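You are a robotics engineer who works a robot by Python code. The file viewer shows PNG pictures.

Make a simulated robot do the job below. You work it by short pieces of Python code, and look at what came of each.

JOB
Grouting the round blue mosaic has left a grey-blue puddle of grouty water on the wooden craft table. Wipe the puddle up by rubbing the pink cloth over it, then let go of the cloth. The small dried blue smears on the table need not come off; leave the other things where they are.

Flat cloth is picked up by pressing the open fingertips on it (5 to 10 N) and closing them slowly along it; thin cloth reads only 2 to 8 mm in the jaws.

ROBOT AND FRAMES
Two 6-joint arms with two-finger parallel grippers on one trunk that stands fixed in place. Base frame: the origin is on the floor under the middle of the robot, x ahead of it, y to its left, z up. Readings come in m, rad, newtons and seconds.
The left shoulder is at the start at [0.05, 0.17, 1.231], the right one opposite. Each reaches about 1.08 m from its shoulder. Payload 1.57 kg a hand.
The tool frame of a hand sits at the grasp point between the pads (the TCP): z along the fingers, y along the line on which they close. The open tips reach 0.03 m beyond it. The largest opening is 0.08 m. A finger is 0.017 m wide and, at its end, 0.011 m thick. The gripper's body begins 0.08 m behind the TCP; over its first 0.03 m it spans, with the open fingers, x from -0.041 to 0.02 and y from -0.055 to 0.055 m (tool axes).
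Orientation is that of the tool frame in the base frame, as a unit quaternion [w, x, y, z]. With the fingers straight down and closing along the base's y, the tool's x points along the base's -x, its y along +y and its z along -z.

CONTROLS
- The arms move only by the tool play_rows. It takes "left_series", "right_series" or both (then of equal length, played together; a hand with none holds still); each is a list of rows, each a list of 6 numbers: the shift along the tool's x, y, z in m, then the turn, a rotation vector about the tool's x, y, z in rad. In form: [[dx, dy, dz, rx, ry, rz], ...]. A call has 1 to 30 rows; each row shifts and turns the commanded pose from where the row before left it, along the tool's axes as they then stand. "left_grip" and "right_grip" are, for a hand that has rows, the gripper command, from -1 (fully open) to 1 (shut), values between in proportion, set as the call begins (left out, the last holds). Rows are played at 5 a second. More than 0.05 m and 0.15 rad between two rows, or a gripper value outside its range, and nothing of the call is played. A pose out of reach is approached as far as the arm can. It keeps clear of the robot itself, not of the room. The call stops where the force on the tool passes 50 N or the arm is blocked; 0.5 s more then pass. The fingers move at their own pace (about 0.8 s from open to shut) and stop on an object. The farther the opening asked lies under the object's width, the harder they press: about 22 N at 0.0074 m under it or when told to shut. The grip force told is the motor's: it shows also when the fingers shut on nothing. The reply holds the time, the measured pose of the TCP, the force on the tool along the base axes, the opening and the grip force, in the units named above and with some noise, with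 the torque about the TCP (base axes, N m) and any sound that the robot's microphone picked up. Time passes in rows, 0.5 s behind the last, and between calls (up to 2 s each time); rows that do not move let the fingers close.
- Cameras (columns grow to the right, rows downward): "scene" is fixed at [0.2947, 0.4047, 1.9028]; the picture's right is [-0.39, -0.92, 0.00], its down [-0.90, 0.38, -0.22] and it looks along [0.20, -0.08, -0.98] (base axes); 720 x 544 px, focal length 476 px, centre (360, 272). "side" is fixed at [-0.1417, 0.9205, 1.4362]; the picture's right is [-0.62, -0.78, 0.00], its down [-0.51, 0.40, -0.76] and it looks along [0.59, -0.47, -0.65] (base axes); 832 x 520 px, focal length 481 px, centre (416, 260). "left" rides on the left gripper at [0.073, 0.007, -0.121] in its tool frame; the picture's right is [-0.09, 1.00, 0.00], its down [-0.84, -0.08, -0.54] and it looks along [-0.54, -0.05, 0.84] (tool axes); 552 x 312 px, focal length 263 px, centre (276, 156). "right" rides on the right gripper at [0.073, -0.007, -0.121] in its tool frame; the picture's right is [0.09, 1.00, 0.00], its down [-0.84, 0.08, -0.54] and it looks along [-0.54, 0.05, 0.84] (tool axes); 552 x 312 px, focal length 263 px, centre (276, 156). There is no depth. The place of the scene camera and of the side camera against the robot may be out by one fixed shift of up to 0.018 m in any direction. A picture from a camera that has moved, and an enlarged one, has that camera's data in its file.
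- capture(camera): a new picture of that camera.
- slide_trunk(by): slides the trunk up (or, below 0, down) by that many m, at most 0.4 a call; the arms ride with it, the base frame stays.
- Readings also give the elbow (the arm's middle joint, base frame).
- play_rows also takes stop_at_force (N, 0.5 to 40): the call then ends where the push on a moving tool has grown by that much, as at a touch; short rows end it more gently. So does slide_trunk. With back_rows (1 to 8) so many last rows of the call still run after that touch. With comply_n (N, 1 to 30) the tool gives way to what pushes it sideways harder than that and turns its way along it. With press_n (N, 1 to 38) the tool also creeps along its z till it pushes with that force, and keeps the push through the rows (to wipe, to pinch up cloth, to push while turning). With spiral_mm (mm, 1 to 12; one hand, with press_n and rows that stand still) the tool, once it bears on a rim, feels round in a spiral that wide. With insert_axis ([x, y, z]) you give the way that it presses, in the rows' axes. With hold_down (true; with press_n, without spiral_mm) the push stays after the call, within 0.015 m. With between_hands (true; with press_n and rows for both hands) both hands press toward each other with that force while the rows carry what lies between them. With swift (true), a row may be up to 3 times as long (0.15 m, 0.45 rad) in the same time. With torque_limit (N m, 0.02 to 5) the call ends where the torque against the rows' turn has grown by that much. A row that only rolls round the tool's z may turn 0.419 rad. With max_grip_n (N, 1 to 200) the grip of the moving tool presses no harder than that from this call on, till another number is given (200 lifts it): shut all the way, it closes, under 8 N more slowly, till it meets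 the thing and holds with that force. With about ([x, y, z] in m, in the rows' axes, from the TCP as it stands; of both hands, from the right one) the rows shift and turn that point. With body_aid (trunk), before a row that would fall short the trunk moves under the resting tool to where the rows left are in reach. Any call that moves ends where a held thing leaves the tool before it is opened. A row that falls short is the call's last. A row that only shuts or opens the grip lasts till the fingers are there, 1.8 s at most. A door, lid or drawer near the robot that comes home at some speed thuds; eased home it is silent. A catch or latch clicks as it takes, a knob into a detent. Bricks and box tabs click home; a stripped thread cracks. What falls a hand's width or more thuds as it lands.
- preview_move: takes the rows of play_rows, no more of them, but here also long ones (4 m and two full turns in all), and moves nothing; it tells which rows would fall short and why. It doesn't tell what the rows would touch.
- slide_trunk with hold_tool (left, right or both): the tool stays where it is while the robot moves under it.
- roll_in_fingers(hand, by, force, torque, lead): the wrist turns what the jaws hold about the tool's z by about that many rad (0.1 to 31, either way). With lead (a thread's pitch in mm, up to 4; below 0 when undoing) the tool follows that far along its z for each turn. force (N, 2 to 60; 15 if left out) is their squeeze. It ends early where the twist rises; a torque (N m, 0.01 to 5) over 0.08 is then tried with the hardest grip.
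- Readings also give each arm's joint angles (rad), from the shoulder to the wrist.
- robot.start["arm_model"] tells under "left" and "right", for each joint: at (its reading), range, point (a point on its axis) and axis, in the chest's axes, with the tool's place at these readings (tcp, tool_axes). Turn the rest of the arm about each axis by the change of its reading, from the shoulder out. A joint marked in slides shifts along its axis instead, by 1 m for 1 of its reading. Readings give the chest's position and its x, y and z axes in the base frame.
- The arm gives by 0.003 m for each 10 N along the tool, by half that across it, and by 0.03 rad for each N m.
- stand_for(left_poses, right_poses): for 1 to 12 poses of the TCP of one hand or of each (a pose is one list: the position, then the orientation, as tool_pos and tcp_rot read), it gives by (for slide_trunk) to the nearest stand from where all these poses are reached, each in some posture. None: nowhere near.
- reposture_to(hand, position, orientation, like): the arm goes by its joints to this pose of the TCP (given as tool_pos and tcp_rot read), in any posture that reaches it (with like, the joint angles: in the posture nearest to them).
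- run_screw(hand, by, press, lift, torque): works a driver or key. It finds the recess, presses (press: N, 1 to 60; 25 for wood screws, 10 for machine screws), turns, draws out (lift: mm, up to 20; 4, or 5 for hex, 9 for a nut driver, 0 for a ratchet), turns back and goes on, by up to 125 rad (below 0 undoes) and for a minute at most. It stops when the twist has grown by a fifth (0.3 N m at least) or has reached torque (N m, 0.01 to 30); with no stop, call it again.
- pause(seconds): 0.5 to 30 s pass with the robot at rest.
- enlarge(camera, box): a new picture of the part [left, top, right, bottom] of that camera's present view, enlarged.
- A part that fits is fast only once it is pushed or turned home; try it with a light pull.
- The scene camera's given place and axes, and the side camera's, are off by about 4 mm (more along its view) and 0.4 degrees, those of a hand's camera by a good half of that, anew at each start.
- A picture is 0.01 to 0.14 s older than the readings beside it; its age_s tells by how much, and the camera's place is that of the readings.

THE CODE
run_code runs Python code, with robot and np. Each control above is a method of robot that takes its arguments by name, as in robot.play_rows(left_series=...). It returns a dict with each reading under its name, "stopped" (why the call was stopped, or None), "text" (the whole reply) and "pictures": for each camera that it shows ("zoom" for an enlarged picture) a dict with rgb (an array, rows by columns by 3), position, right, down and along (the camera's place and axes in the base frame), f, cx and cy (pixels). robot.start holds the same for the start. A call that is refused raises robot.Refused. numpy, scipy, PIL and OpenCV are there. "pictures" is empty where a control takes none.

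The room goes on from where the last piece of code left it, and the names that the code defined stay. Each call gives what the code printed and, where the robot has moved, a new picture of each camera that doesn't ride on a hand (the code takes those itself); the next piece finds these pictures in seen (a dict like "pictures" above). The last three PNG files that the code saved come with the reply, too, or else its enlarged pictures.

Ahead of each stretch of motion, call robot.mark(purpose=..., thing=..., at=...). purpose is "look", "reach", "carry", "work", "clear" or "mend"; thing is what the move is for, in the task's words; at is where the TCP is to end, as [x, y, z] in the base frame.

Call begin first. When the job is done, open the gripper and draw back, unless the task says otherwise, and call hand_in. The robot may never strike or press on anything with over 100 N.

Request:
begin()

```text
The code runs in /workdir/runs/start0.
time: 0.0
left_tool_pos: [0.7932, 0.1705, 1.0081]
left_tcp_rot: [-0.001, 0.0, 1.0, 0.0]
left_wrist_force: [-0.6, -0.5, -0.5]
left_moment: [-0.01, 0.0, -0.02]
left_opening: 0.08
left_gripper_force: 0.1
left_joint angles: [0.0, 0.0, 0.148, 0.194, 0.0, -1.571, 0.0]
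left_elbow: [0.6919, 0.1686, 1.2325]
right_tool_pos: [0.7933, -0.169, 1.0081]
right_tcp_rot: [0.0, 0.0, 1.0, 0.0]
right_wrist_force: [-0.1, 0.1, -0.2]
right_moment: [-0.03, -0.02, -0.02]
right_opening: 0.08
right_gripper_force: 0.0
right_joint angles: [0.0, 0.0, 0.148, 0.194, 0.0, -1.571, 0.0]
right_elbow: [0.6905, -0.1692, 1.2294]
trunk travel left (down, up): [-0.736, 0.234]
chest position: [0.0019, -0.0005, 1.2298]
chest axes: [[1.0, 0.0, -0.0018], [0.0, 1.0, 0.0], [0.0018, 0.0, 1.0]]
at 0 s; pictures: scene, side
```

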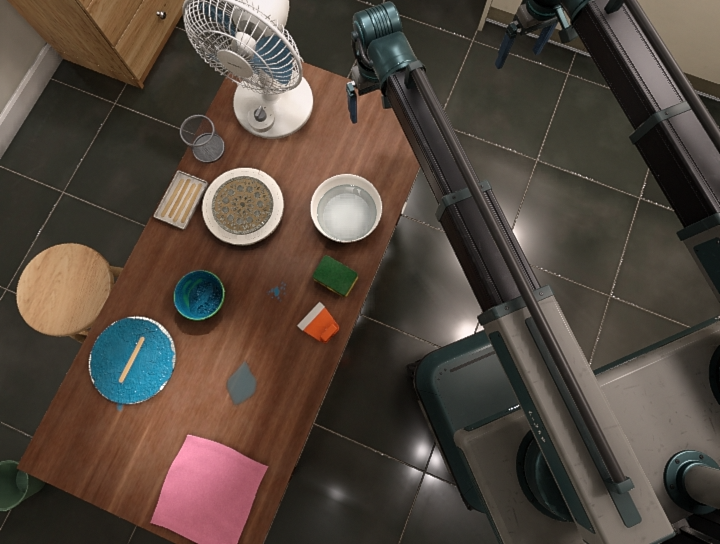

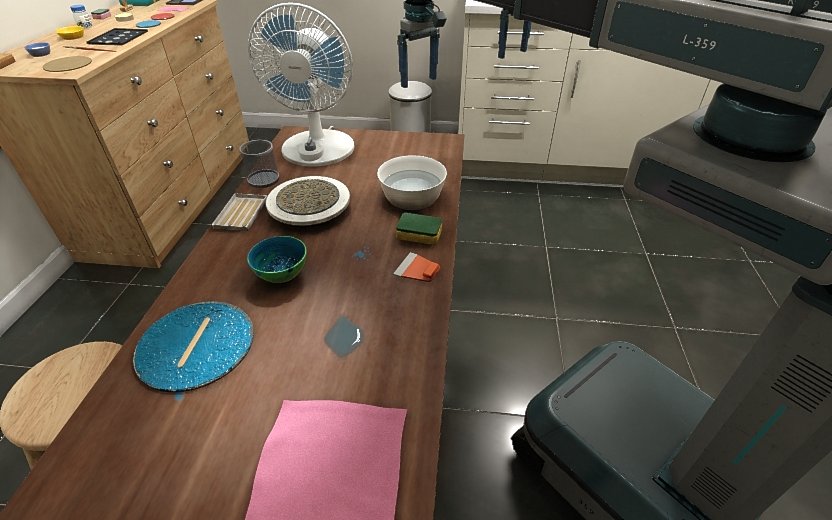

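```python
import json
S=robot.start
print(S.keys())
for k,v in S['pictures'].items():
    print(k,{a:b for a,b in v.items() if a!='rgb'})
print(json.dumps(S['arm_model'],default=lambda o:np.array(o).tolist(),indent=0)[:4000])
a=robot.enlarge(camera='scene',box=[120,330,340,544])
b=robot.enlarge(camera='side',box=[220,290,480,520])
c=robot.capture(camera='left')
print(a['text'])
```

```text
dict_keys(['stopped', 'text', 'time', 'left_tool_pos', 'left_tcp_rot', 'left_wrist_force', 'left_moment', 'left_opening', 'left_gripper_force', 'left_joint angles', 'left_elbow', 'right_tool_pos', 'right_tcp_rot', 'right_wrist_force', 'right_moment', 'right_opening', 'right_gripper_force', 'right_joint angles', 'right_elbow', 'trunk travel left (down, up)', 'chest position', 'chest axes', 'pictures', 'arm_model'])
scene {'position': array([0.2947, 0.4047, 1.9028]), 'right': array([-0.3885, -0.9214,  0.    ]), 'down': array([-0.8995,  0.3792, -0.217 ]), 'along': array([ 0.2   , -0.0843, -0.9762]), 'f': 476.3, 'cx': 360.0, 'cy': 272.0, 'age_s': 0.085}
right {'position': array([ 0.7223, -0.1764,  1.13  ]), 'right': array([-9.200e-02,  9.958e-01,  3.000e-04]), 'down': array([0.8373, 0.0771, 0.5412]), 'along': array([ 0.5389,  0.05  , -0.8408]), 'f': 263.4, 'cx': 276.0, 'cy': 156.0, 'age_s': 0.038}
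left {'position': array([0.7206, 0.1774, 1.131 ]), 'right': array([ 9.310e-02,  9.956e-01, -4.000e-04]), 'down': array([ 0.837 , -0.0781,  0.5417]), 'along': array([ 0.5393, -0.0508, -0.8406]), 'f': 263.4, 'cx': 276.0, 'cy': 156.0, 'age_s': 0.032}
side {'position': array([-0.1417,  0.9205,  1.4362]), 'right': array([-0.6229, -0.7823,  0.    ]), 'down': array([-0.5084,  0.4048, -0.76  ]), 'along': array([ 0.5946, -0.4735, -0.6499]), 'f': 481.2, 'cx': 416.0, 'cy': 260.0, 'age_s': 0.042}
{
"left": {
"at": [
0.0,
0.0,
0.14835,
0.19338,
0.0,
-1.5701,
0.0
],
"range": [
[
-1.8675,
1.8675
],
[
0.0,
0.0
],
[
0.0,
0.24435
],
[
0.0,
0.24435
],
[
-2.86234,
2.86234
],
[
-2.00713,
2.00713
],
[
-3.00197,
3.00197
]
],
"point": [
[
0.048,
0.17,
-0.1092
],
[
0.0478,
0.17,
0.0008
],
[
0.4761,
0.17,
0.0016
],
[
0.6895,
0.17,
0.0019
],
[
0.6895,
0.17,
0.0019
],
[
0.7895,
0.17,
0.0021
],
[
0.7896,
0.17,
-0.0629
]
],
"axis": [
[
-0.0018,
0.0,
1.0
],
[
0.0,
0.0,
0.0
],
[
1.0,
0.0,
0.0018
],
[
1.0,
0.0,
0.0018
],
[
-1.0,
0.0,
-0.0018
],
[
0.0,
-1.0,
-0.0001
],
[
-0.0024,
-0.0001,
1.0
]
],
"slides": [
false,
false,
true,
true,
false,
false,
false
],
"tcp": [
0.79,
0.17,
-0.2179
],
"tool_axes": [
[
-1.0,
0.0,
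-0.0024
],
[
0.0,
1.0,
0.0001
],
[
0.0024,
0.0001,
-1.0
]
]
},
"right": {
"at": [
0.0,
0.00017,
0.14783,
0.19391,
0.0,
-1.5701,
0.0
],
"range": [
[
-1.8675,
1.8675
],
[
0.0,
0.0
],
[
0.0,
0.24435
],
[
0.0,
0.24435
],
[
-2.86234,
2.86234
],
[
-2.00713,
2.00713
],
[
-3.00197,
3.00197
]
],
"point": [
[
0.048,
-0.17,
-0.1092
],
[
0.0478,
-0.17,
0.0008
],
[
0.4756,
-0.17,
0.0016
],
[
0.6895,
-0.17,
0.0019
],
[
0.6895,
-0.17,
0.0019
],
[
0.7895,
-0.17,
0.0021
],
[
0.7896,
-0.17,
-0.0629
]
],
"axis": [
[
0.0018,
0.0,
-1.0
],
[
0.0,
0.0,
0.0
],
[
1.0,
0.0,
0.0018
],
[
1.0,
0.0,
0.0018
],
[
1.0,
0.0,
0.0018
],
[
0.0,
-1.0,
0.0
],
[
0.0025,
0.0,
-1.0
]
],
"slides": [
false,
false,
true,
true,
false,
false,
false
],
"tcp": [
0.79,
-0.17,
-0.2179
],
"tool_axes": [
[
-1.0,
0.0,
-0.0025
],
[
0.0,
1.0,
0.0
],
[
0.0025,
0.0,
-1.0
]
]
}
}
2.54 times; it has an f, cx and cy of its own
at 0 s; pictures: 002_zoom.png, 003_zoom.png
```

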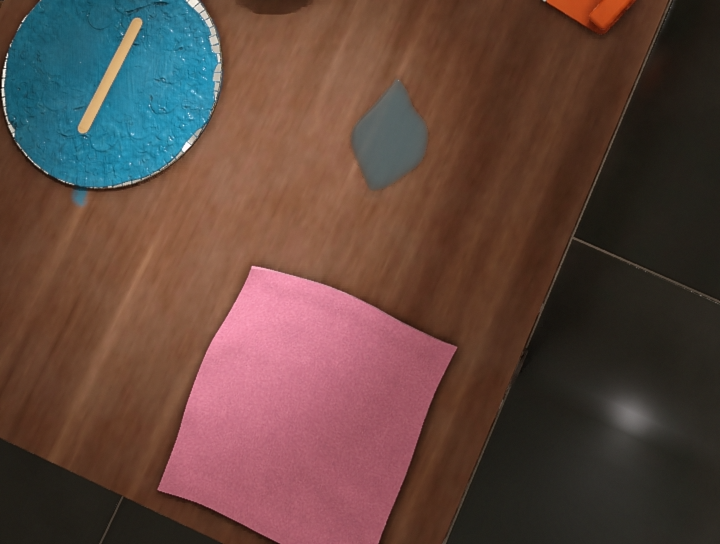

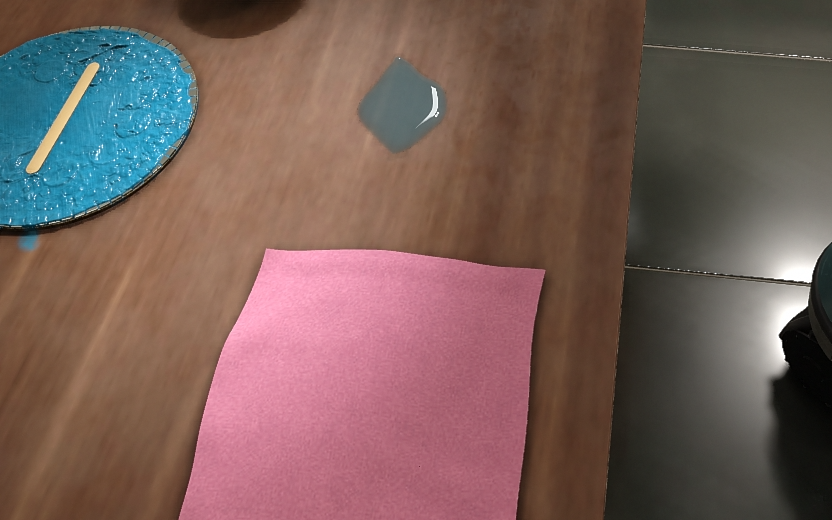

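```python
from PIL import Image
def ray(p,u,v):
    d=p['along']+p['right']*(u-p['cx'])/p['f']+p['down']*(v-p['cy'])/p['f']
    return np.array(p['position']),d/np.linalg.norm(d)
def tri(*obs):
    A=np.zeros((3,3));B=np.zeros(3);R=[]
    for p,u,v in obs:
        o,d=ray(p,u,v);M=np.eye(3)-np.outer(d,d);A+=M;B+=M@o;R.append((o,M))
    x=np.linalg.solve(A,B)
    return x,[np.linalg.norm(M@(x-o)) for o,M in R]
def onz(p,u,v,z):
    o,d=ray(p,u,v);return o+d*(z-o[2])/d[2]
def proj(p,x):
    d=np.array(x)-p['position'];w=d@p['along']
    return np.array([p['cx']+p['f']*(d@p['right'])/w,p['cy']+p['f']*(d@p['down'])/w])
np.set_printoptions(precision=4,suppress=True)
za=a['pictures']['zoom'];zb=b['pictures']['zoom']
for n,pa,pb in [('c1',(252,267),(267,249)),('c2',(457,347),(545,269)),('pudtop',(399,81),(400,58)),('pudbot',(376,190),(398,153)),('smear',(80,198),(29,241)),('stick',(137,22),(95,66))]:
    print(n,tri((za,*pa),(zb,*pb)))
sc=S['pictures']['scene'];sd=S['pictures']['side']
print('smear',tri((sc,278,291),(sd,361,254)))
Image.fromarray(S['pictures']['left']['rgb']).save('l.png')
Image.fromarray(S['pictures']['right']['rgb']).save('r.png')
```

```text
c1 (array([0.3299, 0.8129, 0.7709]), [np.float64(0.0003190706330370926), np.float64(0.0003190706330369221)])
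c2 (array([0.1964, 0.669 , 0.7691]), [np.float64(7.465949080746932e-05), np.float64(7.465949080756944e-05)])
pudtop (array([0.4337, 0.6392, 0.7625]), [np.float64(0.00023808149419639698), np.float64(0.0002380814941966325)])
pudbot (array([0.3506, 0.6924, 0.7611]), [np.float64(0.0007875052807511393), np.float64(0.0007875052807511412)])
smear (array([0.4478, 0.9414, 0.7622]), [np.float64(0.00012931930617369737), np.float64(0.00012931930617396002)])
stick (array([0.5782, 0.8438, 0.7685]), [np.float64(0.00026099280499403637), np.float64(0.000260992804993949)])
smear (array([0.5636, 0.5099, 0.7625]), [np.float64(0.0020807602636681304), np.float64(0.002080760263668251)])
at 0 s; pictures: l.png, r.png
```

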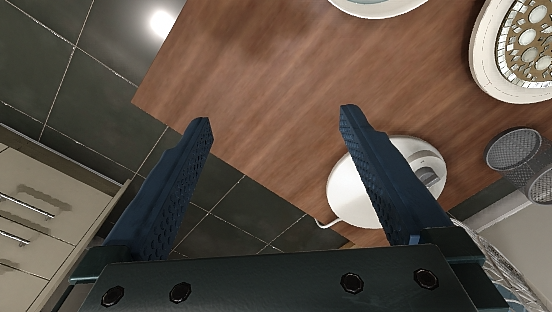

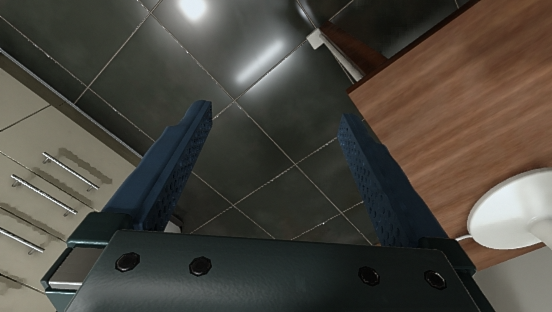

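```python
import cv2
def ortho(p,z,x0,x1,y0,y1,res=0.002,grid=0.1):
    # image: up = +x, left = +y
    xs=np.arange(x1,x0,-res);ys=np.arange(y1,y0,-res)
    X,Y=np.meshgrid(xs,ys,indexing='ij')
    D=np.stack([X,Y,np.full_like(X,z)],-1)-p['position']
    w=D@p['along'];u=p['cx']+p['f']*(D@p['right'])/w;v=p['cy']+p['f']*(D@p['down'])/w
    u[w<=0]=-10
    im=cv2.remap(np.ascontiguousarray(p['rgb']),(u-0.5).astype(np.float32),(v-0.5).astype(np.float32),cv2.INTER_LINEAR)
    if grid:
        for x in np.arange(np.ceil(x0/grid)*grid,x1,grid):
            r=int((x1-x)/res);cv2.line(im,(0,r),(im.shape[1],r),(200,200,0),1);cv2.putText(im,'%.2f'%x,(2,r-2),0,0.4,(255,255,0))
        for y in np.arange(np.ceil(y0/grid)*grid,y1,grid):
            c=int((y1-y)/res);cv2.line(im,(c,0),(c,im.shape[0]),(200,200,0),1);cv2.putText(im,'%.2f'%y,(c+2,12),0,0.4,(255,255,0))
    return im
Image.fromarray(ortho(sc,0.762,-0.1,1.4,-0.4,1.3)).save('o1.png')
Image.fromarray(ortho(sd,0.762,-0.1,1.4,-0.4,1.3)).save('o2.png')
for n,uv in [('c1',(252,267)),('c2',(457,347)),('c3',(158,490)),('e',(380,543)),('e2',(278,543))]:
    print(n,onz(za,*uv,0.768))
for n,uv in [('top',(399,81)),('bot',(376,190)),('l',(351,143)),('r',(428,138)),('c',(390,139))]:
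    print(n,onz(za,*uv,0.762))
print('fan hub',tri((sc,232,62),(sd,297,66)))
```

```text
c1 [0.3302 0.8143 0.768 ]
c2 [0.1963 0.6692 0.768 ]
c3 [0.1879 0.9464 0.768 ]
e [0.0747 0.7845 0.768 ]
e2 [0.1085 0.8646 0.768 ]
top [0.4336 0.6391 0.762 ]
bot [0.35   0.6916 0.762 ]
l [0.3981 0.6987 0.762 ]
r [0.3749 0.6321 0.762 ]
c [0.3876 0.6645 0.762 ]
fan hub (array([0.9863, 0.3988, 1.0314]), [np.float64(0.002627811841554375), np.float64(0.0026278118415542337)])
at 0 s; pictures: o1.png, o2.png
```

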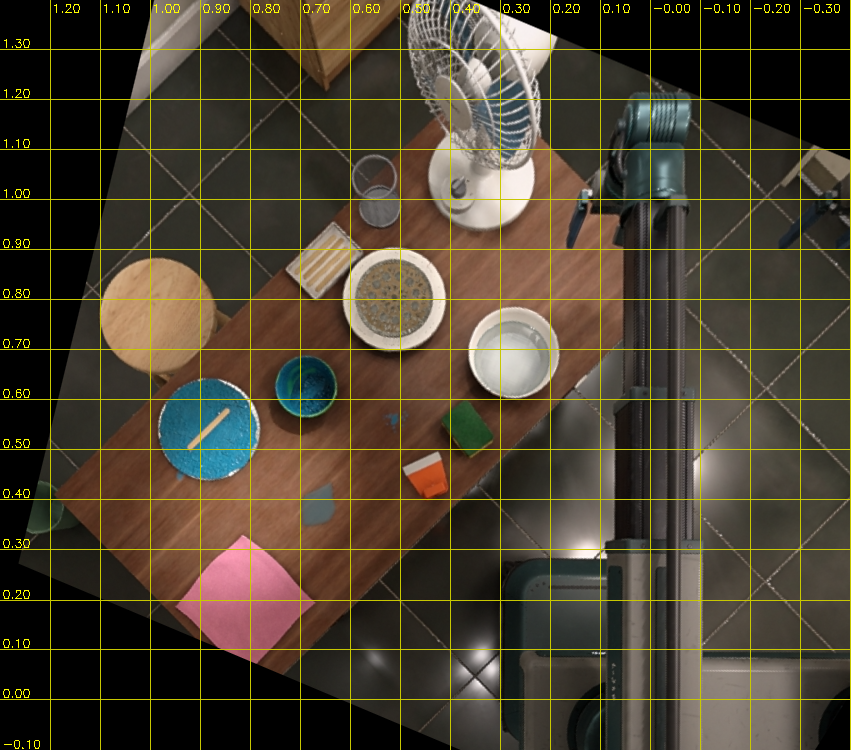

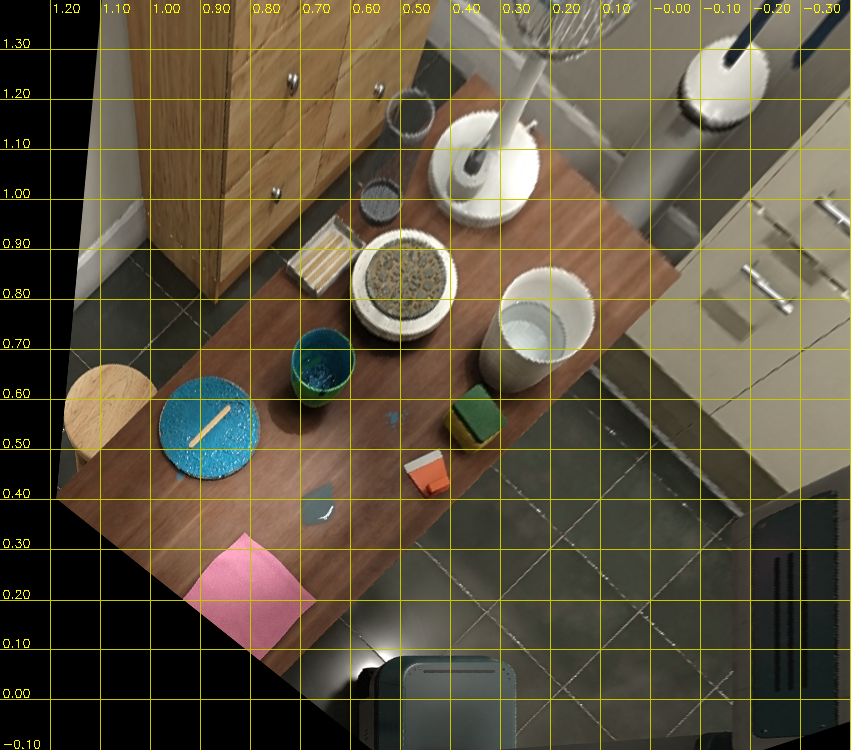

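```python
from scipy.spatial.transform import Rotation as Rot, Slerp
def q2R(q): return Rot.from_quat([q[1],q[2],q[3],q[0]])
def R2q(R):
    q=R.as_quat();return [q[3],q[0],q[1],q[2]]
def down(yaw): return Rot.from_euler('z',yaw,degrees=True)*q2R([0,0,1,0])
last=S
def pose(): return np.array(last['left_tool_pos']),q2R(last['left_tcp_rot'])
def rows_from(poses,start=None):
    p,R=start or pose();rows=[]
    for p2,R2 in poses:
        rows.append([float(v) for v in np.r_[R.inv().apply(np.array(p2)-p),(R.inv()*R2).as_rotvec()]]);p,R=np.array(p2),R2
    return rows
def show(r):
    print('t',r['time'],'stopped',r['stopped'],'pos',r['left_tool_pos'],'rot',r['left_tcp_rot'],'F',r['left_wrist_force'],'M',r['left_moment'],'open',r['left_opening'],'gf',r['left_gripper_force'],'| R',r['right_tool_pos'],r['right_wrist_force'])
def ease(t): return t*t*(3-2*t)
p0,R0=pose();Rg=down(46)
goal=np.array([0.198,0.803,0.85])
N=26;sl=Slerp([0,1],Rot.concatenate([R0,Rg]));P=[]
for i in range(1,N+1):
    t=i/N;s=0.75*ease(t)+0.25*t
    p=p0+(goal-p0)*s
    p[2]=p0[2]+(goal[2]-p0[2])*ease(np.clip((t-0.25)/0.75,0,1))
    P.append((p,sl(s)))
rows=rows_from(P)
print(max(np.linalg.norm(r[:3]) for r in rows))
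print(robot.preview_move(left_series=rows)['text'])
print(robot.stand_for(left_poses=[list(goal)+R2q(Rg),[0.198,0.803,0.79]+R2q(Rg),[0.39,0.66,0.79]+R2q(Rg)])['text'])
```

```text
0.047200971645743835
left hand would fall short: row 8, 9, 10, 11, 12, 13, 14, 15, 16, 17, 18, 19, 20, 21, 22, 23, 24, 25 (row 8: the arm can't take that pose from this posture; short by 0.01 m and 0.017 rad; no clear posture reaches the last pose from here; with body_aid the robot looks for a place from which the rows are in reach)
by: None
at 0 s; pictures: scene, side
```

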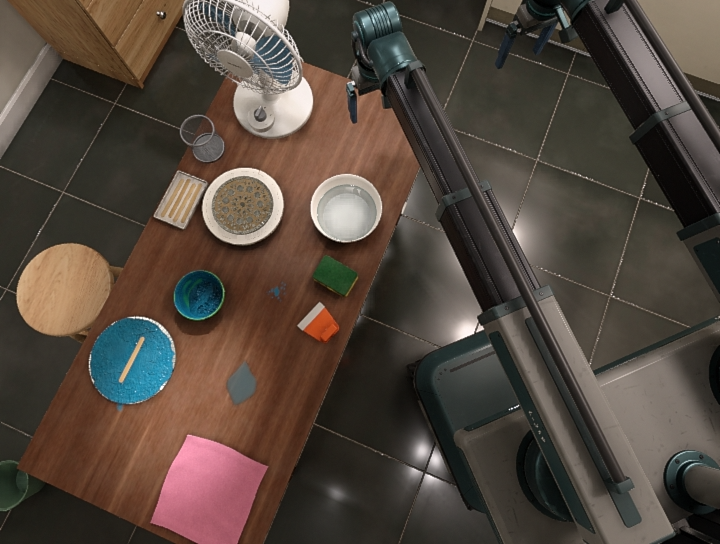

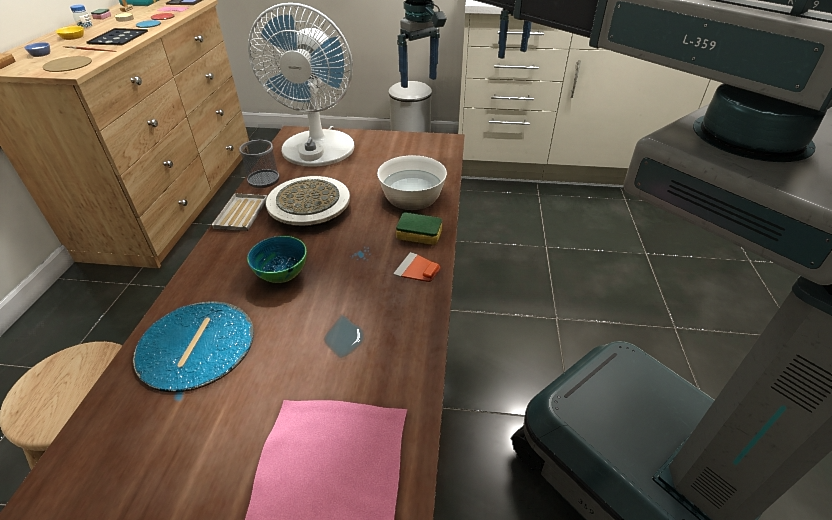

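```python
for dz in [0.005,0.02,0.04,0.1,-0.02,-0.05]:
    print(dz,robot.preview_move(left_series=[[0,0,dz,0,0,0]])['text'])
print('both',robot.preview_move(left_series=[[0,0,0.04,0,0,0]],right_series=[[0,0,0.04,0,0,0]])['text'])
P2=[(np.r_[p[:2],p0[2]],R) for p,R in P]
print('level',robot.preview_move(left_series=rows_from(P2))['text'])
for z in [1.008,0.85,0.79]:
    print(z,robot.stand_for(left_poses=[[0.198,0.803,z]+R2q(Rg),[0.39,0.66,z]+R2q(Rg)])['text'])
for dz in [0.005,0.01,0.02,0.04]:
    print(dz,robot.stand_for(left_poses=[[0.198,0.803,0.79+dz]+R2q(Rg),[0.39,0.66,0.79]+R2q(Rg)])['text'])
```

```text
0.005 left hand would fall short: row 1 (row 1: the arm can't take that pose from this posture; short by 0.005 m and 0.0 rad; no clear posture reaches the last pose from here; with body_aid the robot looks for a place from which the rows are in reach)
0.02 left hand would fall short: row 1 (row 1: the arm can't take that pose from this posture; short by 0.02 m and 0.0 rad; no clear posture reaches the last pose from here; with body_aid the robot looks for a place from which the rows are in reach)
0.04 left hand would fall short: row 1 (row 1: the arm can't take that pose from this posture; short by 0.04 m and 0.0 rad; no clear posture reaches the last pose from here; with body_aid the robot looks for a place from which the rows are in reach)
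0.1 left hand would fall short: row 1 (row 1: the arm can't take that pose from this posture; short by 0.1 m and 0.0 rad; the last pose is in reach with the trunk moved by -0.1 m; with body_aid the robot looks for a place from which the rows are in reach)
-0.02 left hand would fall short: row 1 (row 1: the arm can't take that pose from this posture; short by 0.02 m and 0.0 rad; no clear posture reaches the last pose from here; with body_aid the robot looks for a place from which the rows are in reach)
-0.05 left hand would fall short: row 1 (row 1: the arm can't take that pose from this posture; short by 0.05 m and 0.0 rad; the last pose is in reach with the trunk moved by 0.05 m; with body_aid the robot looks for a place from which the rows are in reach)
both left hand would fall short: row 1 (row 1: the arm can't take that pose from this posture; short by 0.04 m and 0.0 rad; no clear posture reaches the last pose from here; with body_aid the robot looks for a place from which the rows are in reach)
right hand would fall short: row 1 (row 1: the arm can't take that pose from this posture; short by 0.04 m and 0.0 rad; no clear posture reaches the last pose from here; with body_aid the robot looks for a place from which the rows are in reach)
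level every row is in reach
1.008 by: None
0.85 by: None
0.79 by: None
0.005 by: None
0.01 by: None
0.02 by: None
0.04 by: None
at 0 s; pictures: scene, side
```

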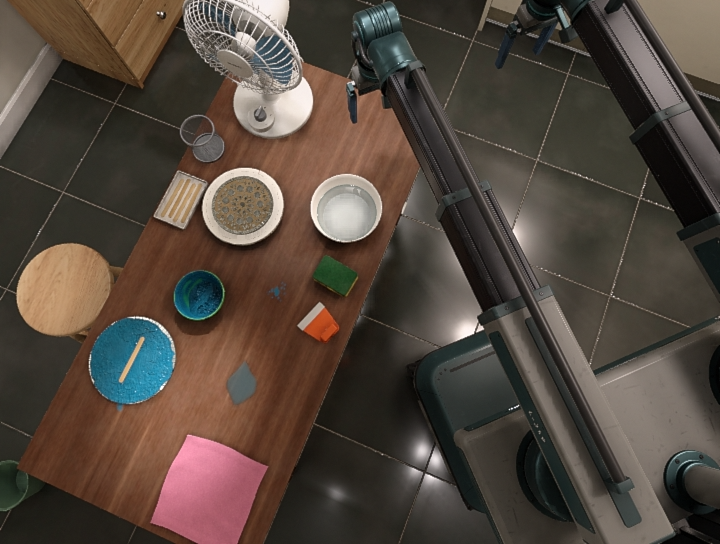

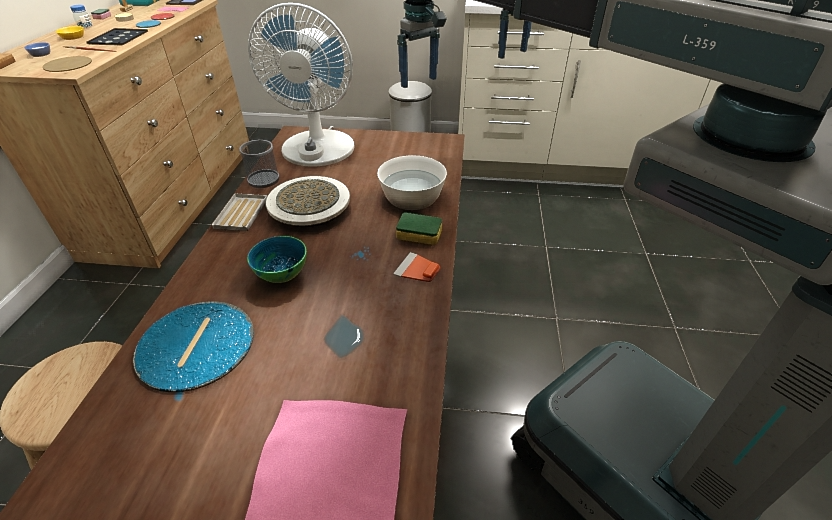

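```python
L0=S['pictures']['left'];Rr0=S['pictures']['right']
print('corner hands',tri((L0,131,102),(Rr0,347.5,94)),'side',onz(sd,463.5,134,0.762))
goal=np.array([0.198,0.803,p0[2]])
P=[]
for i in range(1,N+1):
    t=i/N;s=0.75*ease(t)+0.25*t
    P.append((p0+(goal-p0)*s,sl(s)))
robot.mark(purpose='reach',thing='pink cloth',at=[0.198,0.803,0.795])
last=robot.play_rows(left_series=rows_from(P),left_grip=-1);show(last)
print(last['text'])
L1=robot.capture(camera='left')['pictures']['left']
Image.fromarray(L1['rgb']).resize((1104,624),Image.LANCZOS).save('l.png')
```

```text
corner hands (array([ 0.8476, -0.0571,  0.748 ]), [np.float64(0.00031746367037396346), np.float64(0.00031746367037406364)]) side [ 0.8545 -0.0614  0.762 ]
t 5.8 stopped None pos [0.198, 0.8035, 1.0091] rot [0.0, -0.391, 0.92, -0.001] F [-0.1, 0.7, 0.3] M [-0.01, 0.01, 0.0] open 0.08 gf 0.0 | R [0.7933, -0.1684, 1.0088] [-1.1, 1.1, 0.5]
time: 5.8
left_tool_pos: [0.198, 0.8035, 1.0091]
left_tcp_rot: [0.0, -0.391, 0.92, -0.001]
left_wrist_force: [-0.1, 0.7, 0.3]
left_moment: [-0.01, 0.01, 0.0]
left_opening: 0.08
left_gripper_force: 0.0
left_joint angles: [1.342, 0.0, 0.106, 0.143, 0.003, -1.573, -0.541]
left_elbow: [0.175, 0.7033, 1.2308]
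right_tool_pos: [0.7933, -0.1684, 1.0088]
right_tcp_rot: [0.0, 0.0, 1.0, -0.001]
right_wrist_force: [-1.1, 1.1, 0.5]
right_moment: [0.0, -0.02, 0.0]
right_opening: 0.08
right_gripper_force: 0.0
right_joint angles: [0.0, 0.0, 0.148, 0.194, 0.0, -1.573, 0.0]
right_elbow: [0.6933, -0.1686, 1.2283]
left joints allow a turn about the tool's z of: [2.443, -3.491]
trunk travel left (down, up): [-0.736, 0.234]
chest position: [0.0012, 0.0016, 1.2299]
chest axes: [[1.0, 0.0, -0.001], [0.0, 1.0, -0.0009], [0.001, 0.0009, 1.0]]
at 6 s; pictures: scene, side, l.png
```

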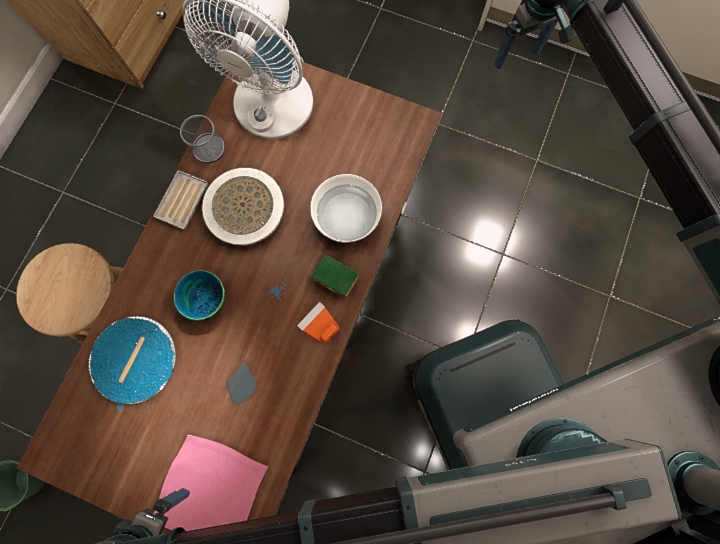

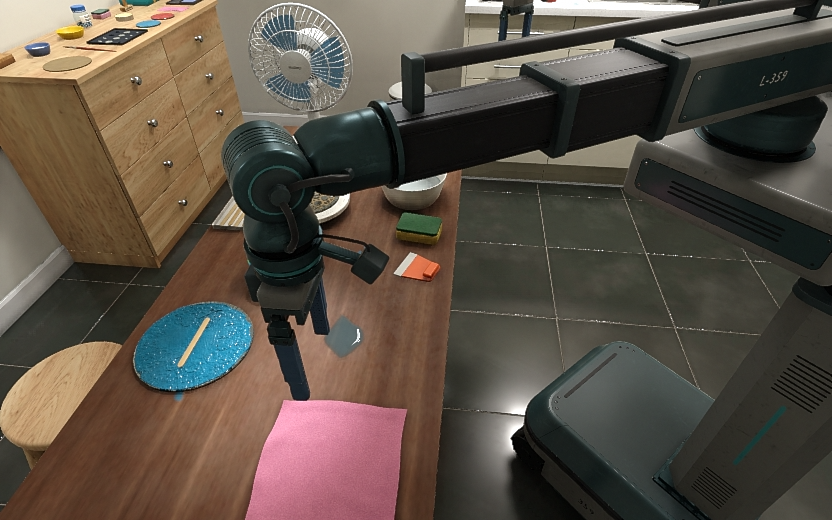

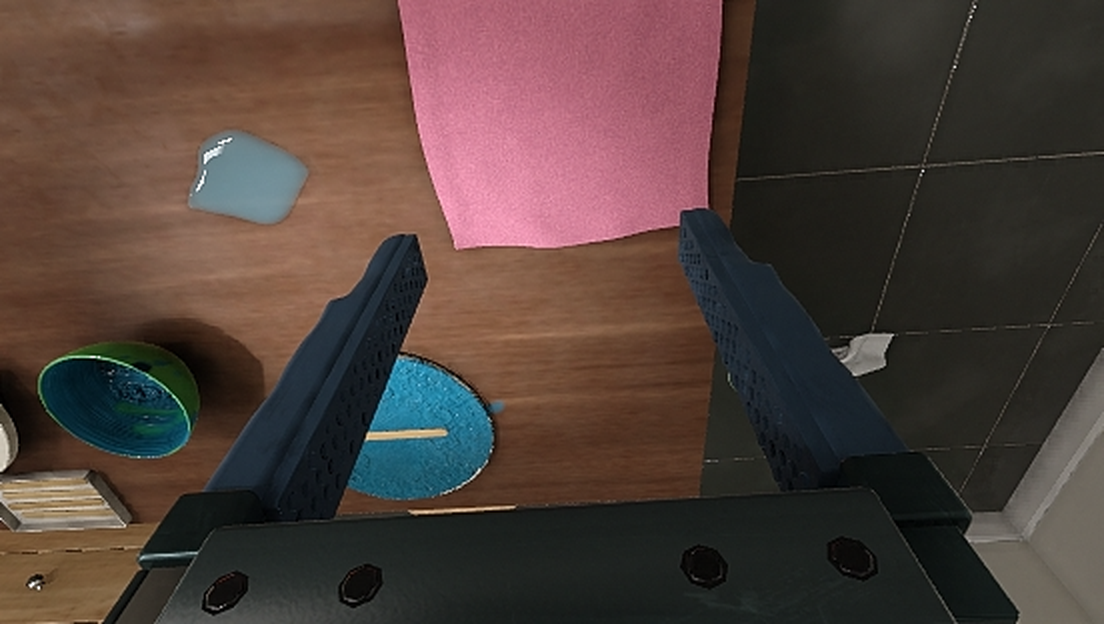

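```python
for z in [0.745,0.75,0.755,0.762]:
    print(z,'c1',onz(L1,228,124.5,z+0.006),'smear',onz(L1,248.5,204,z),'pudtop',onz(L1,95,103,z),'pudbot',onz(L1,154,87,z))
print('scene: c1 .3299 .8129 | smear .4478 .9414 | top .4337 .6392 | bot .3506 .6924')
Image.fromarray(ortho(L1,0.75,0.0,0.75,0.35,1.1,res=0.001,grid=0.05)).save('o1.png')
```

```text
0.745 c1 [0.3322 0.8181 0.751 ] smear [0.4512 0.9498 0.745 ] pudtop [0.4393 0.6424 0.745 ] pudbot [0.3566 0.6998 0.745 ]
0.75 c1 [0.3297 0.8173 0.756 ] smear [0.4472 0.9472 0.75  ] pudtop [0.4355 0.6439 0.75  ] pudbot [0.3538 0.7006 0.75  ]
0.755 c1 [0.3272 0.8165 0.761 ] smear [0.4431 0.9447 0.755 ] pudtop [0.4316 0.6453 0.755 ] pudbot [0.351  0.7013 0.755 ]
0.762 c1 [0.3237 0.8153 0.768 ] smear [0.4375 0.9412 0.762 ] pudtop [0.4262 0.6474 0.762 ] pudbot [0.3471 0.7023 0.762 ]
scene: c1 .3299 .8129 | smear .4478 .9414 | top .4337 .6392 | bot .3506 .6924
at 6 s; pictures: o1.png
```

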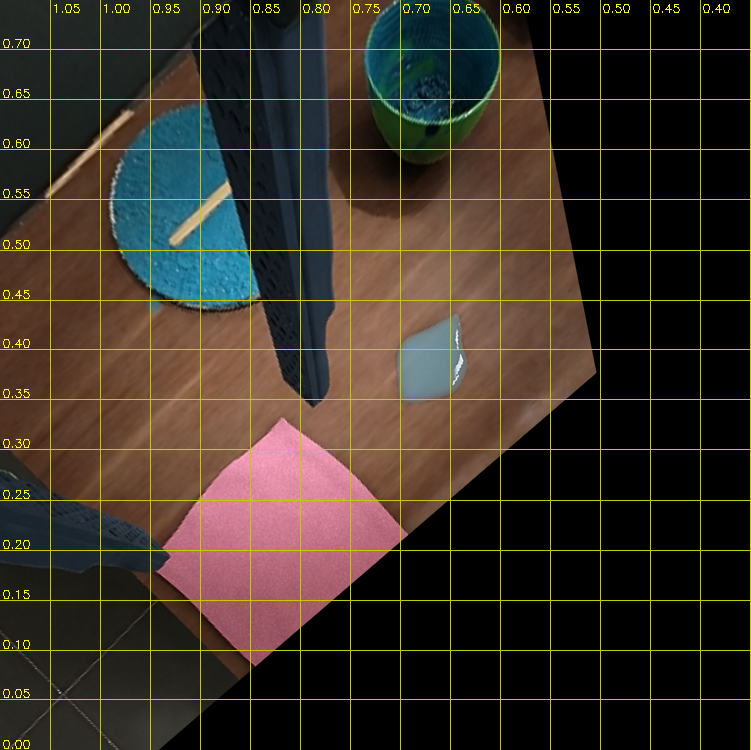

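```python
robot.mark(purpose='reach',thing='pink cloth',at=[0.198,0.803,0.785])
last=robot.slide_trunk(by=-0.203);show(last)
last=robot.slide_trunk(by=-0.03,stop_at_force=3);show(last)
print(last['text'])
def hand(name='l.png'):
    L=robot.capture(camera='left')['pictures']['left']
    Image.fromarray(L['rgb']).resize((1104,624),Image.LANCZOS).save(name);return L
L2=hand()
```

```text
t 8.5 stopped None pos [0.1992, 0.8039, 0.806] rot [0.0, -0.391, 0.92, 0.0] F [0.0, -0.4, 0.6] M [0.0, -0.01, 0.0] open 0.08 gf 0.2 | R [0.7932, -0.17, 0.8063] [-0.6, -0.5, 0.0]
t 10.7 stopped the force on the tool changed by as much as was asked; the commanded pose is now the measured one pos [0.1981, 0.8035, 0.7838] rot [0.0, -0.391, 0.92, 0.0] F [-0.5, 1.0, 5.4] M [0.03, 0.04, 0.0] open 0.08 gf 0.1 | R [0.7934, -0.1692, 0.7832] [-0.4, -0.3, -0.5]
time: 10.7
left_tool_pos: [0.1981, 0.8035, 0.7838]
left_tcp_rot: [0.0, -0.391, 0.92, 0.0]
left_wrist_force: [-0.5, 1.0, 5.4]
left_moment: [0.03, 0.04, 0.0]
left_opening: 0.08
left_gripper_force: 0.1
left_joint angles: [1.344, 0.0, 0.106, 0.143, 0.002, -1.571, -0.541]
left_elbow: [0.1752, 0.7063, 1.0048]
right_tool_pos: [0.7934, -0.1692, 0.7832]
right_tcp_rot: [0.0, 0.0, 1.0, 0.0]
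right_wrist_force: [-0.4, -0.3, -0.5]
right_moment: [0.0, -0.02, -0.02]
right_opening: 0.08
right_gripper_force: 0.0
right_joint angles: [0.0, 0.0, 0.148, 0.194, 0.0, -1.573, 0.0]
right_elbow: [0.6906, -0.1703, 1.005]
trunk travel left (down, up): [-0.51, 0.46]
chest position: [0.0017, 0.0013, 1.0053]
chest axes: [[1.0, 0.0, -0.0008], [0.0, 1.0, -0.0007], [0.0008, 0.0007, 1.0]]
stopped: the force on the tool changed by as much as was asked; the commanded pose is now the measured one
at 11 s; pictures: scene, side, l.png
```

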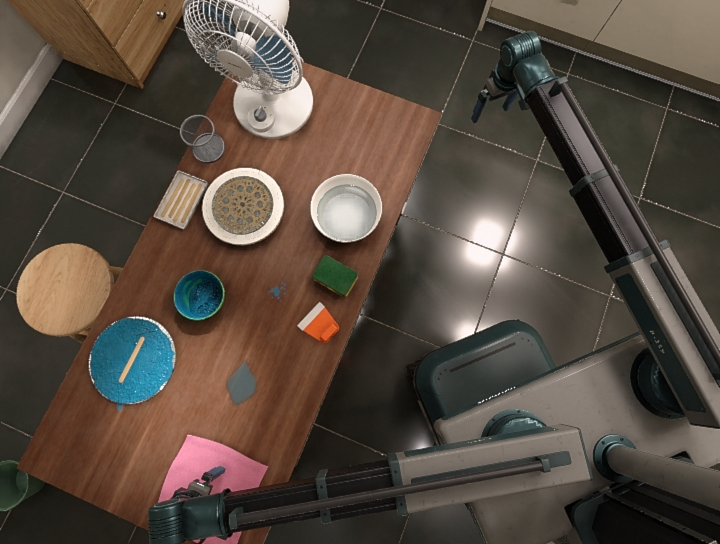

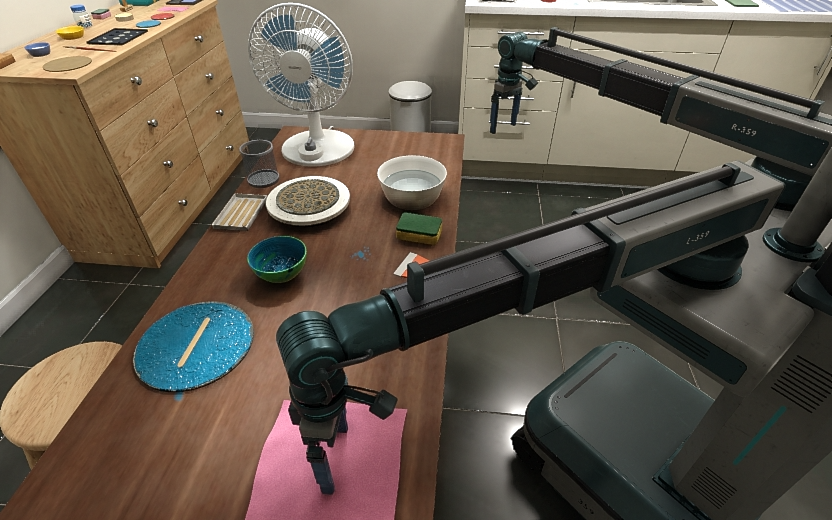

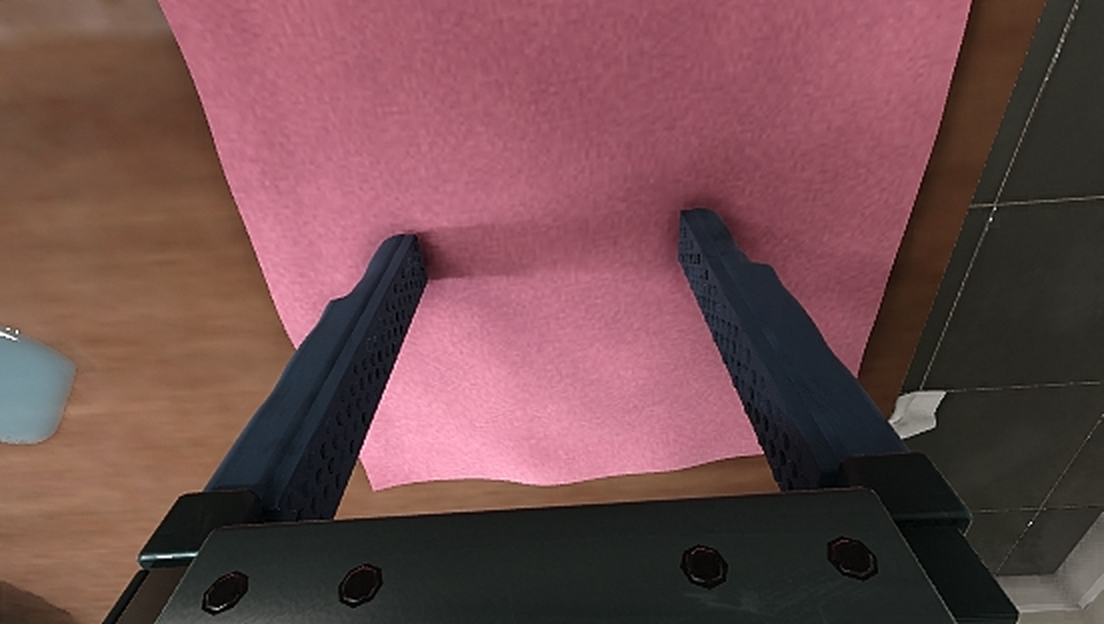

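```python
robot.mark(purpose='reach',thing='pink cloth',at=[0.198,0.803,0.784])
Z=[0,0,0,0,0,0]
last=robot.play_rows(left_series=[Z]*12,left_grip=1,press_n=7,max_grip_n=7.5);show(last)
print(last['text'])
L3=hand()
```

```text
t 16.4 stopped None pos [0.198, 0.8033, 0.784] rot [-0.001, -0.39, 0.921, 0.0] F [0.2, -0.4, 6.4] M [0.02, 0.01, 0.0] open 0.0117 gf 4.6 | R [0.7934, -0.1692, 0.7833] [0.3, 0.1, 0.1]
time: 16.4
left_tool_pos: [0.198, 0.8033, 0.784]
left_tcp_rot: [-0.001, -0.39, 0.921, 0.0]
left_wrist_force: [0.2, -0.4, 6.4]
left_mean force: [-0.24, 0.53, 5.41]
left_moment: [0.02, 0.01, 0.0]
left_opening: 0.0117
left_gripper_force: 4.6
left_joint angles: [1.342, 0.0, 0.106, 0.143, 0.0, -1.573, -0.541]
left_elbow: [0.1752, 0.7063, 1.0048]
left hand out of reach, approached as far as the arm can: row 2 (row 2: the arm can't take that pose from this posture; short by 0.0 m and 0.0 rad)
right_tool_pos: [0.7934, -0.1692, 0.7833]
right_tcp_rot: [0.0, 0.0, 1.0, 0.0]
right_wrist_force: [0.3, 0.1, 0.1]
right_mean force: [-0.07, 0.13, -0.04]
right_moment: [-0.01, 0.0, 0.03]
right_opening: 0.08
right_gripper_force: 0.0
right_joint angles: [0.0, 0.0, 0.148, 0.194, 0.0, -1.573, 0.0]
right_elbow: [0.6906, -0.1703, 1.005]
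left joints allow a turn about the tool's z of: [2.443, -3.491]
trunk travel left (down, up): [-0.51, 0.46]
chest position: [0.0016, 0.0011, 1.0054]
chest axes: [[1.0, 0.0, -0.0008], [0.0, 1.0, -0.0005], [0.0008, 0.0005, 1.0]]
at 17 s; pictures: scene, side, l.png
```

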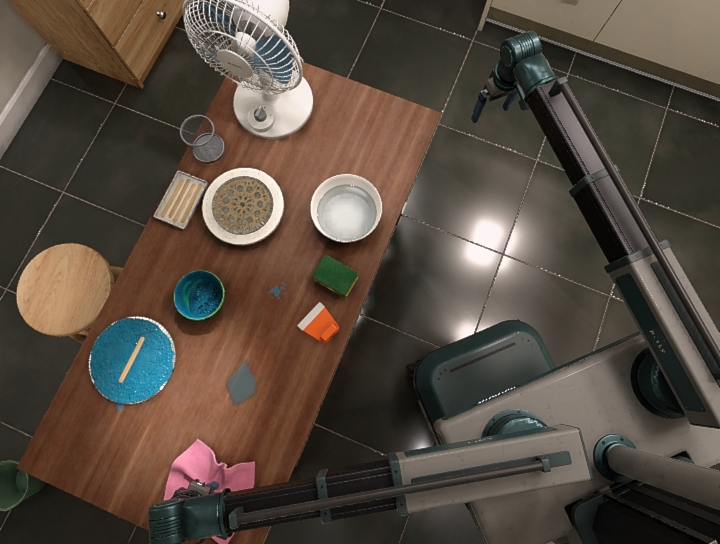

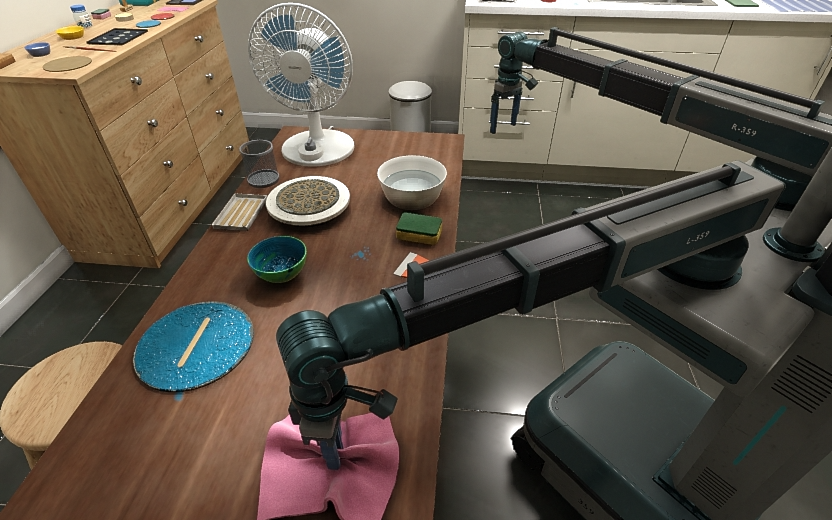

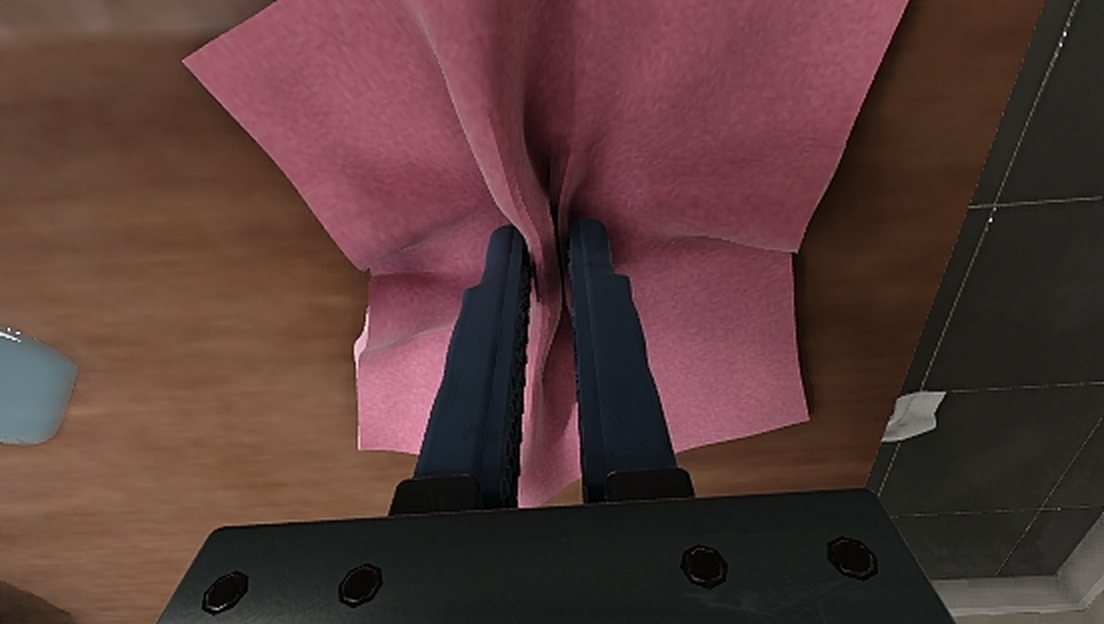

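```python
last=robot.play_rows(left_series=[Z]*2,left_grip=1,max_grip_n=200);show(last)
robot.mark(purpose='carry',thing='pink cloth',at=[0.198,0.803,0.809])
last=robot.slide_trunk(by=0.025);show(last)
print(last['text'])
L4=hand()
```

```text
t 17.3 stopped None pos [0.1978, 0.8035, 0.7842] rot [-0.002, -0.39, 0.921, -0.001] F [0.4, -1.5, 9.4] M [-0.04, 0.0, 0.0] open 0.0086 gf 16.7 | R [0.7943, -0.1691, 0.7848] [-0.1, -0.3, -1.0]
t 18.3 stopped None pos [0.1975, 0.8037, 0.8091] rot [-0.002, -0.391, 0.92, 0.0] F [0.7, -1.0, 0.5] M [0.01, 0.0, 0.02] open 0.0076 gf 13.9 | R [0.7941, -0.169, 0.809] [1.0, -0.2, -0.7]
time: 18.3
left_tool_pos: [0.1975, 0.8037, 0.8091]
left_tcp_rot: [-0.002, -0.391, 0.92, 0.0]
left_wrist_force: [0.7, -1.0, 0.5]
left_moment: [0.01, 0.0, 0.02]
left_opening: 0.0076
left_gripper_force: 13.9
left_joint angles: [1.342, 0.0, 0.106, 0.143, -0.002, -1.573, -0.539]
left_elbow: [0.1742, 0.7064, 1.0296]
right_tool_pos: [0.7941, -0.169, 0.809]
right_tcp_rot: [0.0, 0.0, 1.0, 0.0]
right_wrist_force: [1.0, -0.2, -0.7]
right_moment: [0.02, 0.01, 0.01]
right_opening: 0.08
right_gripper_force: 0.1
right_joint angles: [0.0, 0.0, 0.148, 0.194, 0.0, -1.573, 0.0]
right_elbow: [0.6905, -0.1704, 1.0318]
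trunk travel left (down, up): [-0.535, 0.435]
chest position: [0.0011, 0.0008, 1.0295]
chest axes: [[1.0, 0.0, -0.001], [0.0, 1.0, -0.001], [0.001, 0.001, 1.0]]
at 18 s; pictures: scene, side, l.png
```

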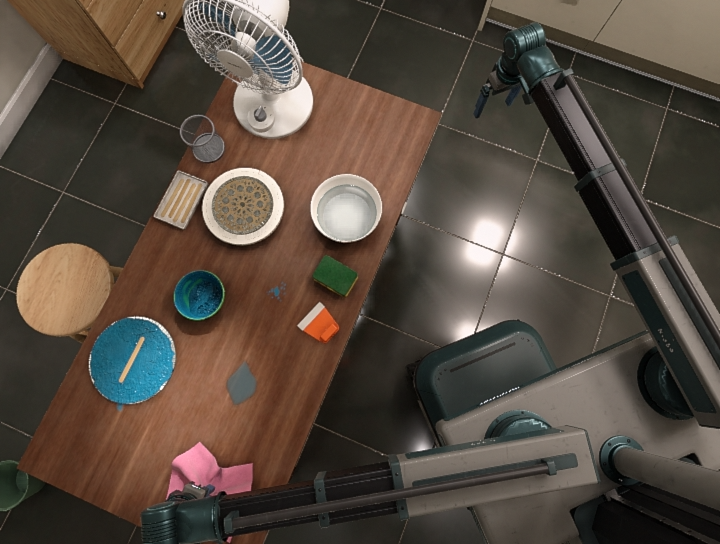

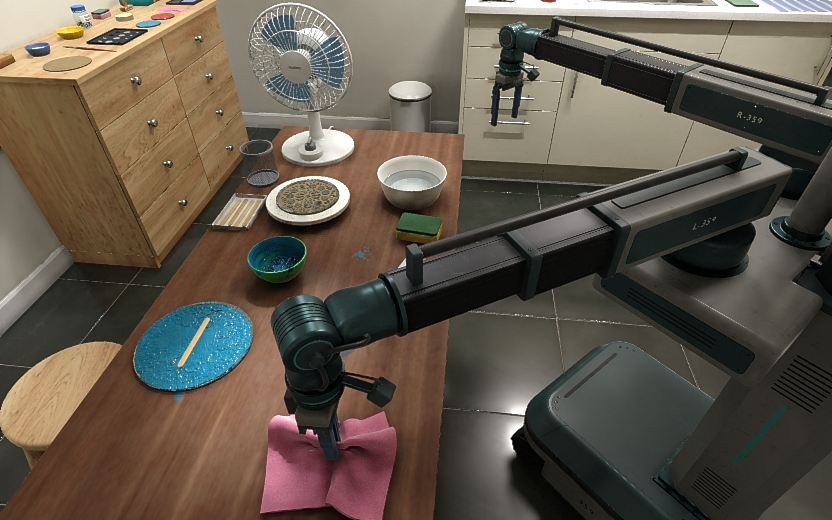

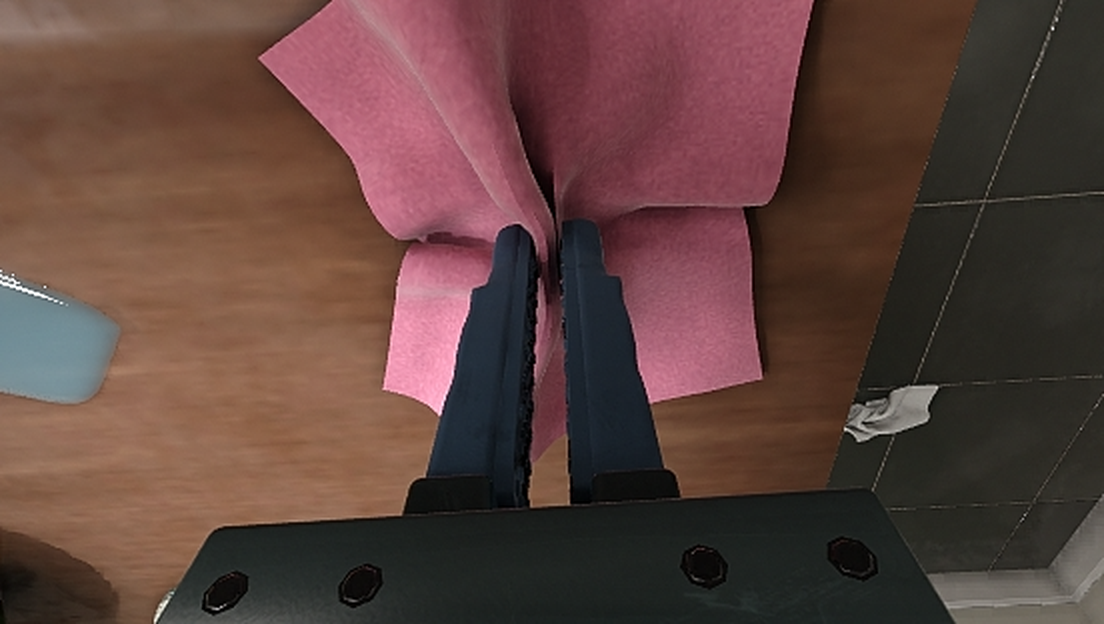

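```python
C=np.array([0.388,0.670]);U=np.array([np.sin(np.radians(46)),-np.cos(np.radians(46))]);V=np.array([np.cos(np.radians(46)),np.sin(np.radians(46))])
def uv(u,v): return C+u*U+v*V
def touv(p): d=np.array(p[:2])-C;return np.array([d@U,d@V])
def level_rows(pts):
    p,R=pose();cur=p[:2];rows=[]
    for q in pts:
        d=Rg.inv().apply(np.r_[q-cur,0]);rows.append([float(d[0]),float(d[1]),0,0,0,0]);cur=q
    return rows
p,_=pose();g=uv(-0.045,-0.028);n=10
pts=[p[:2]+(g-p[:2])*(0.7*ease(i/n)+0.3*i/n) for i in range(1,n+1)]
robot.mark(purpose='carry',thing='pink cloth',at=[float(g[0]),float(g[1]),0.784])
last=robot.play_rows(left_series=level_rows(pts));show(last)
last=robot.slide_trunk(by=-0.029,stop_at_force=4);show(last)
L5=hand()
```

```text
t 20.8 stopped None pos [0.3376, 0.6796, 0.8091] rot [0.0, -0.39, 0.921, -0.002] F [0.8, 0.2, -1.4] M [0.03, 0.04, 0.04] open 0.0076 gf 14.0 | R [0.7945, -0.1694, 0.8089] [0.3, 0.0, 1.0]
t 22.7 stopped the force on the tool changed by as much as was asked; the commanded pose is now the measured one pos [0.3377, 0.6802, 0.7911] rot [0.0, -0.391, 0.921, -0.003] F [-0.4, -0.9, 2.9] M [-0.04, 0.02, 0.03] open 0.0076 gf 14.2 | R [0.7943, -0.1699, 0.7905] [1.1, 0.2, -0.9]
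at 23 s; pictures: scene, side, l.png
```

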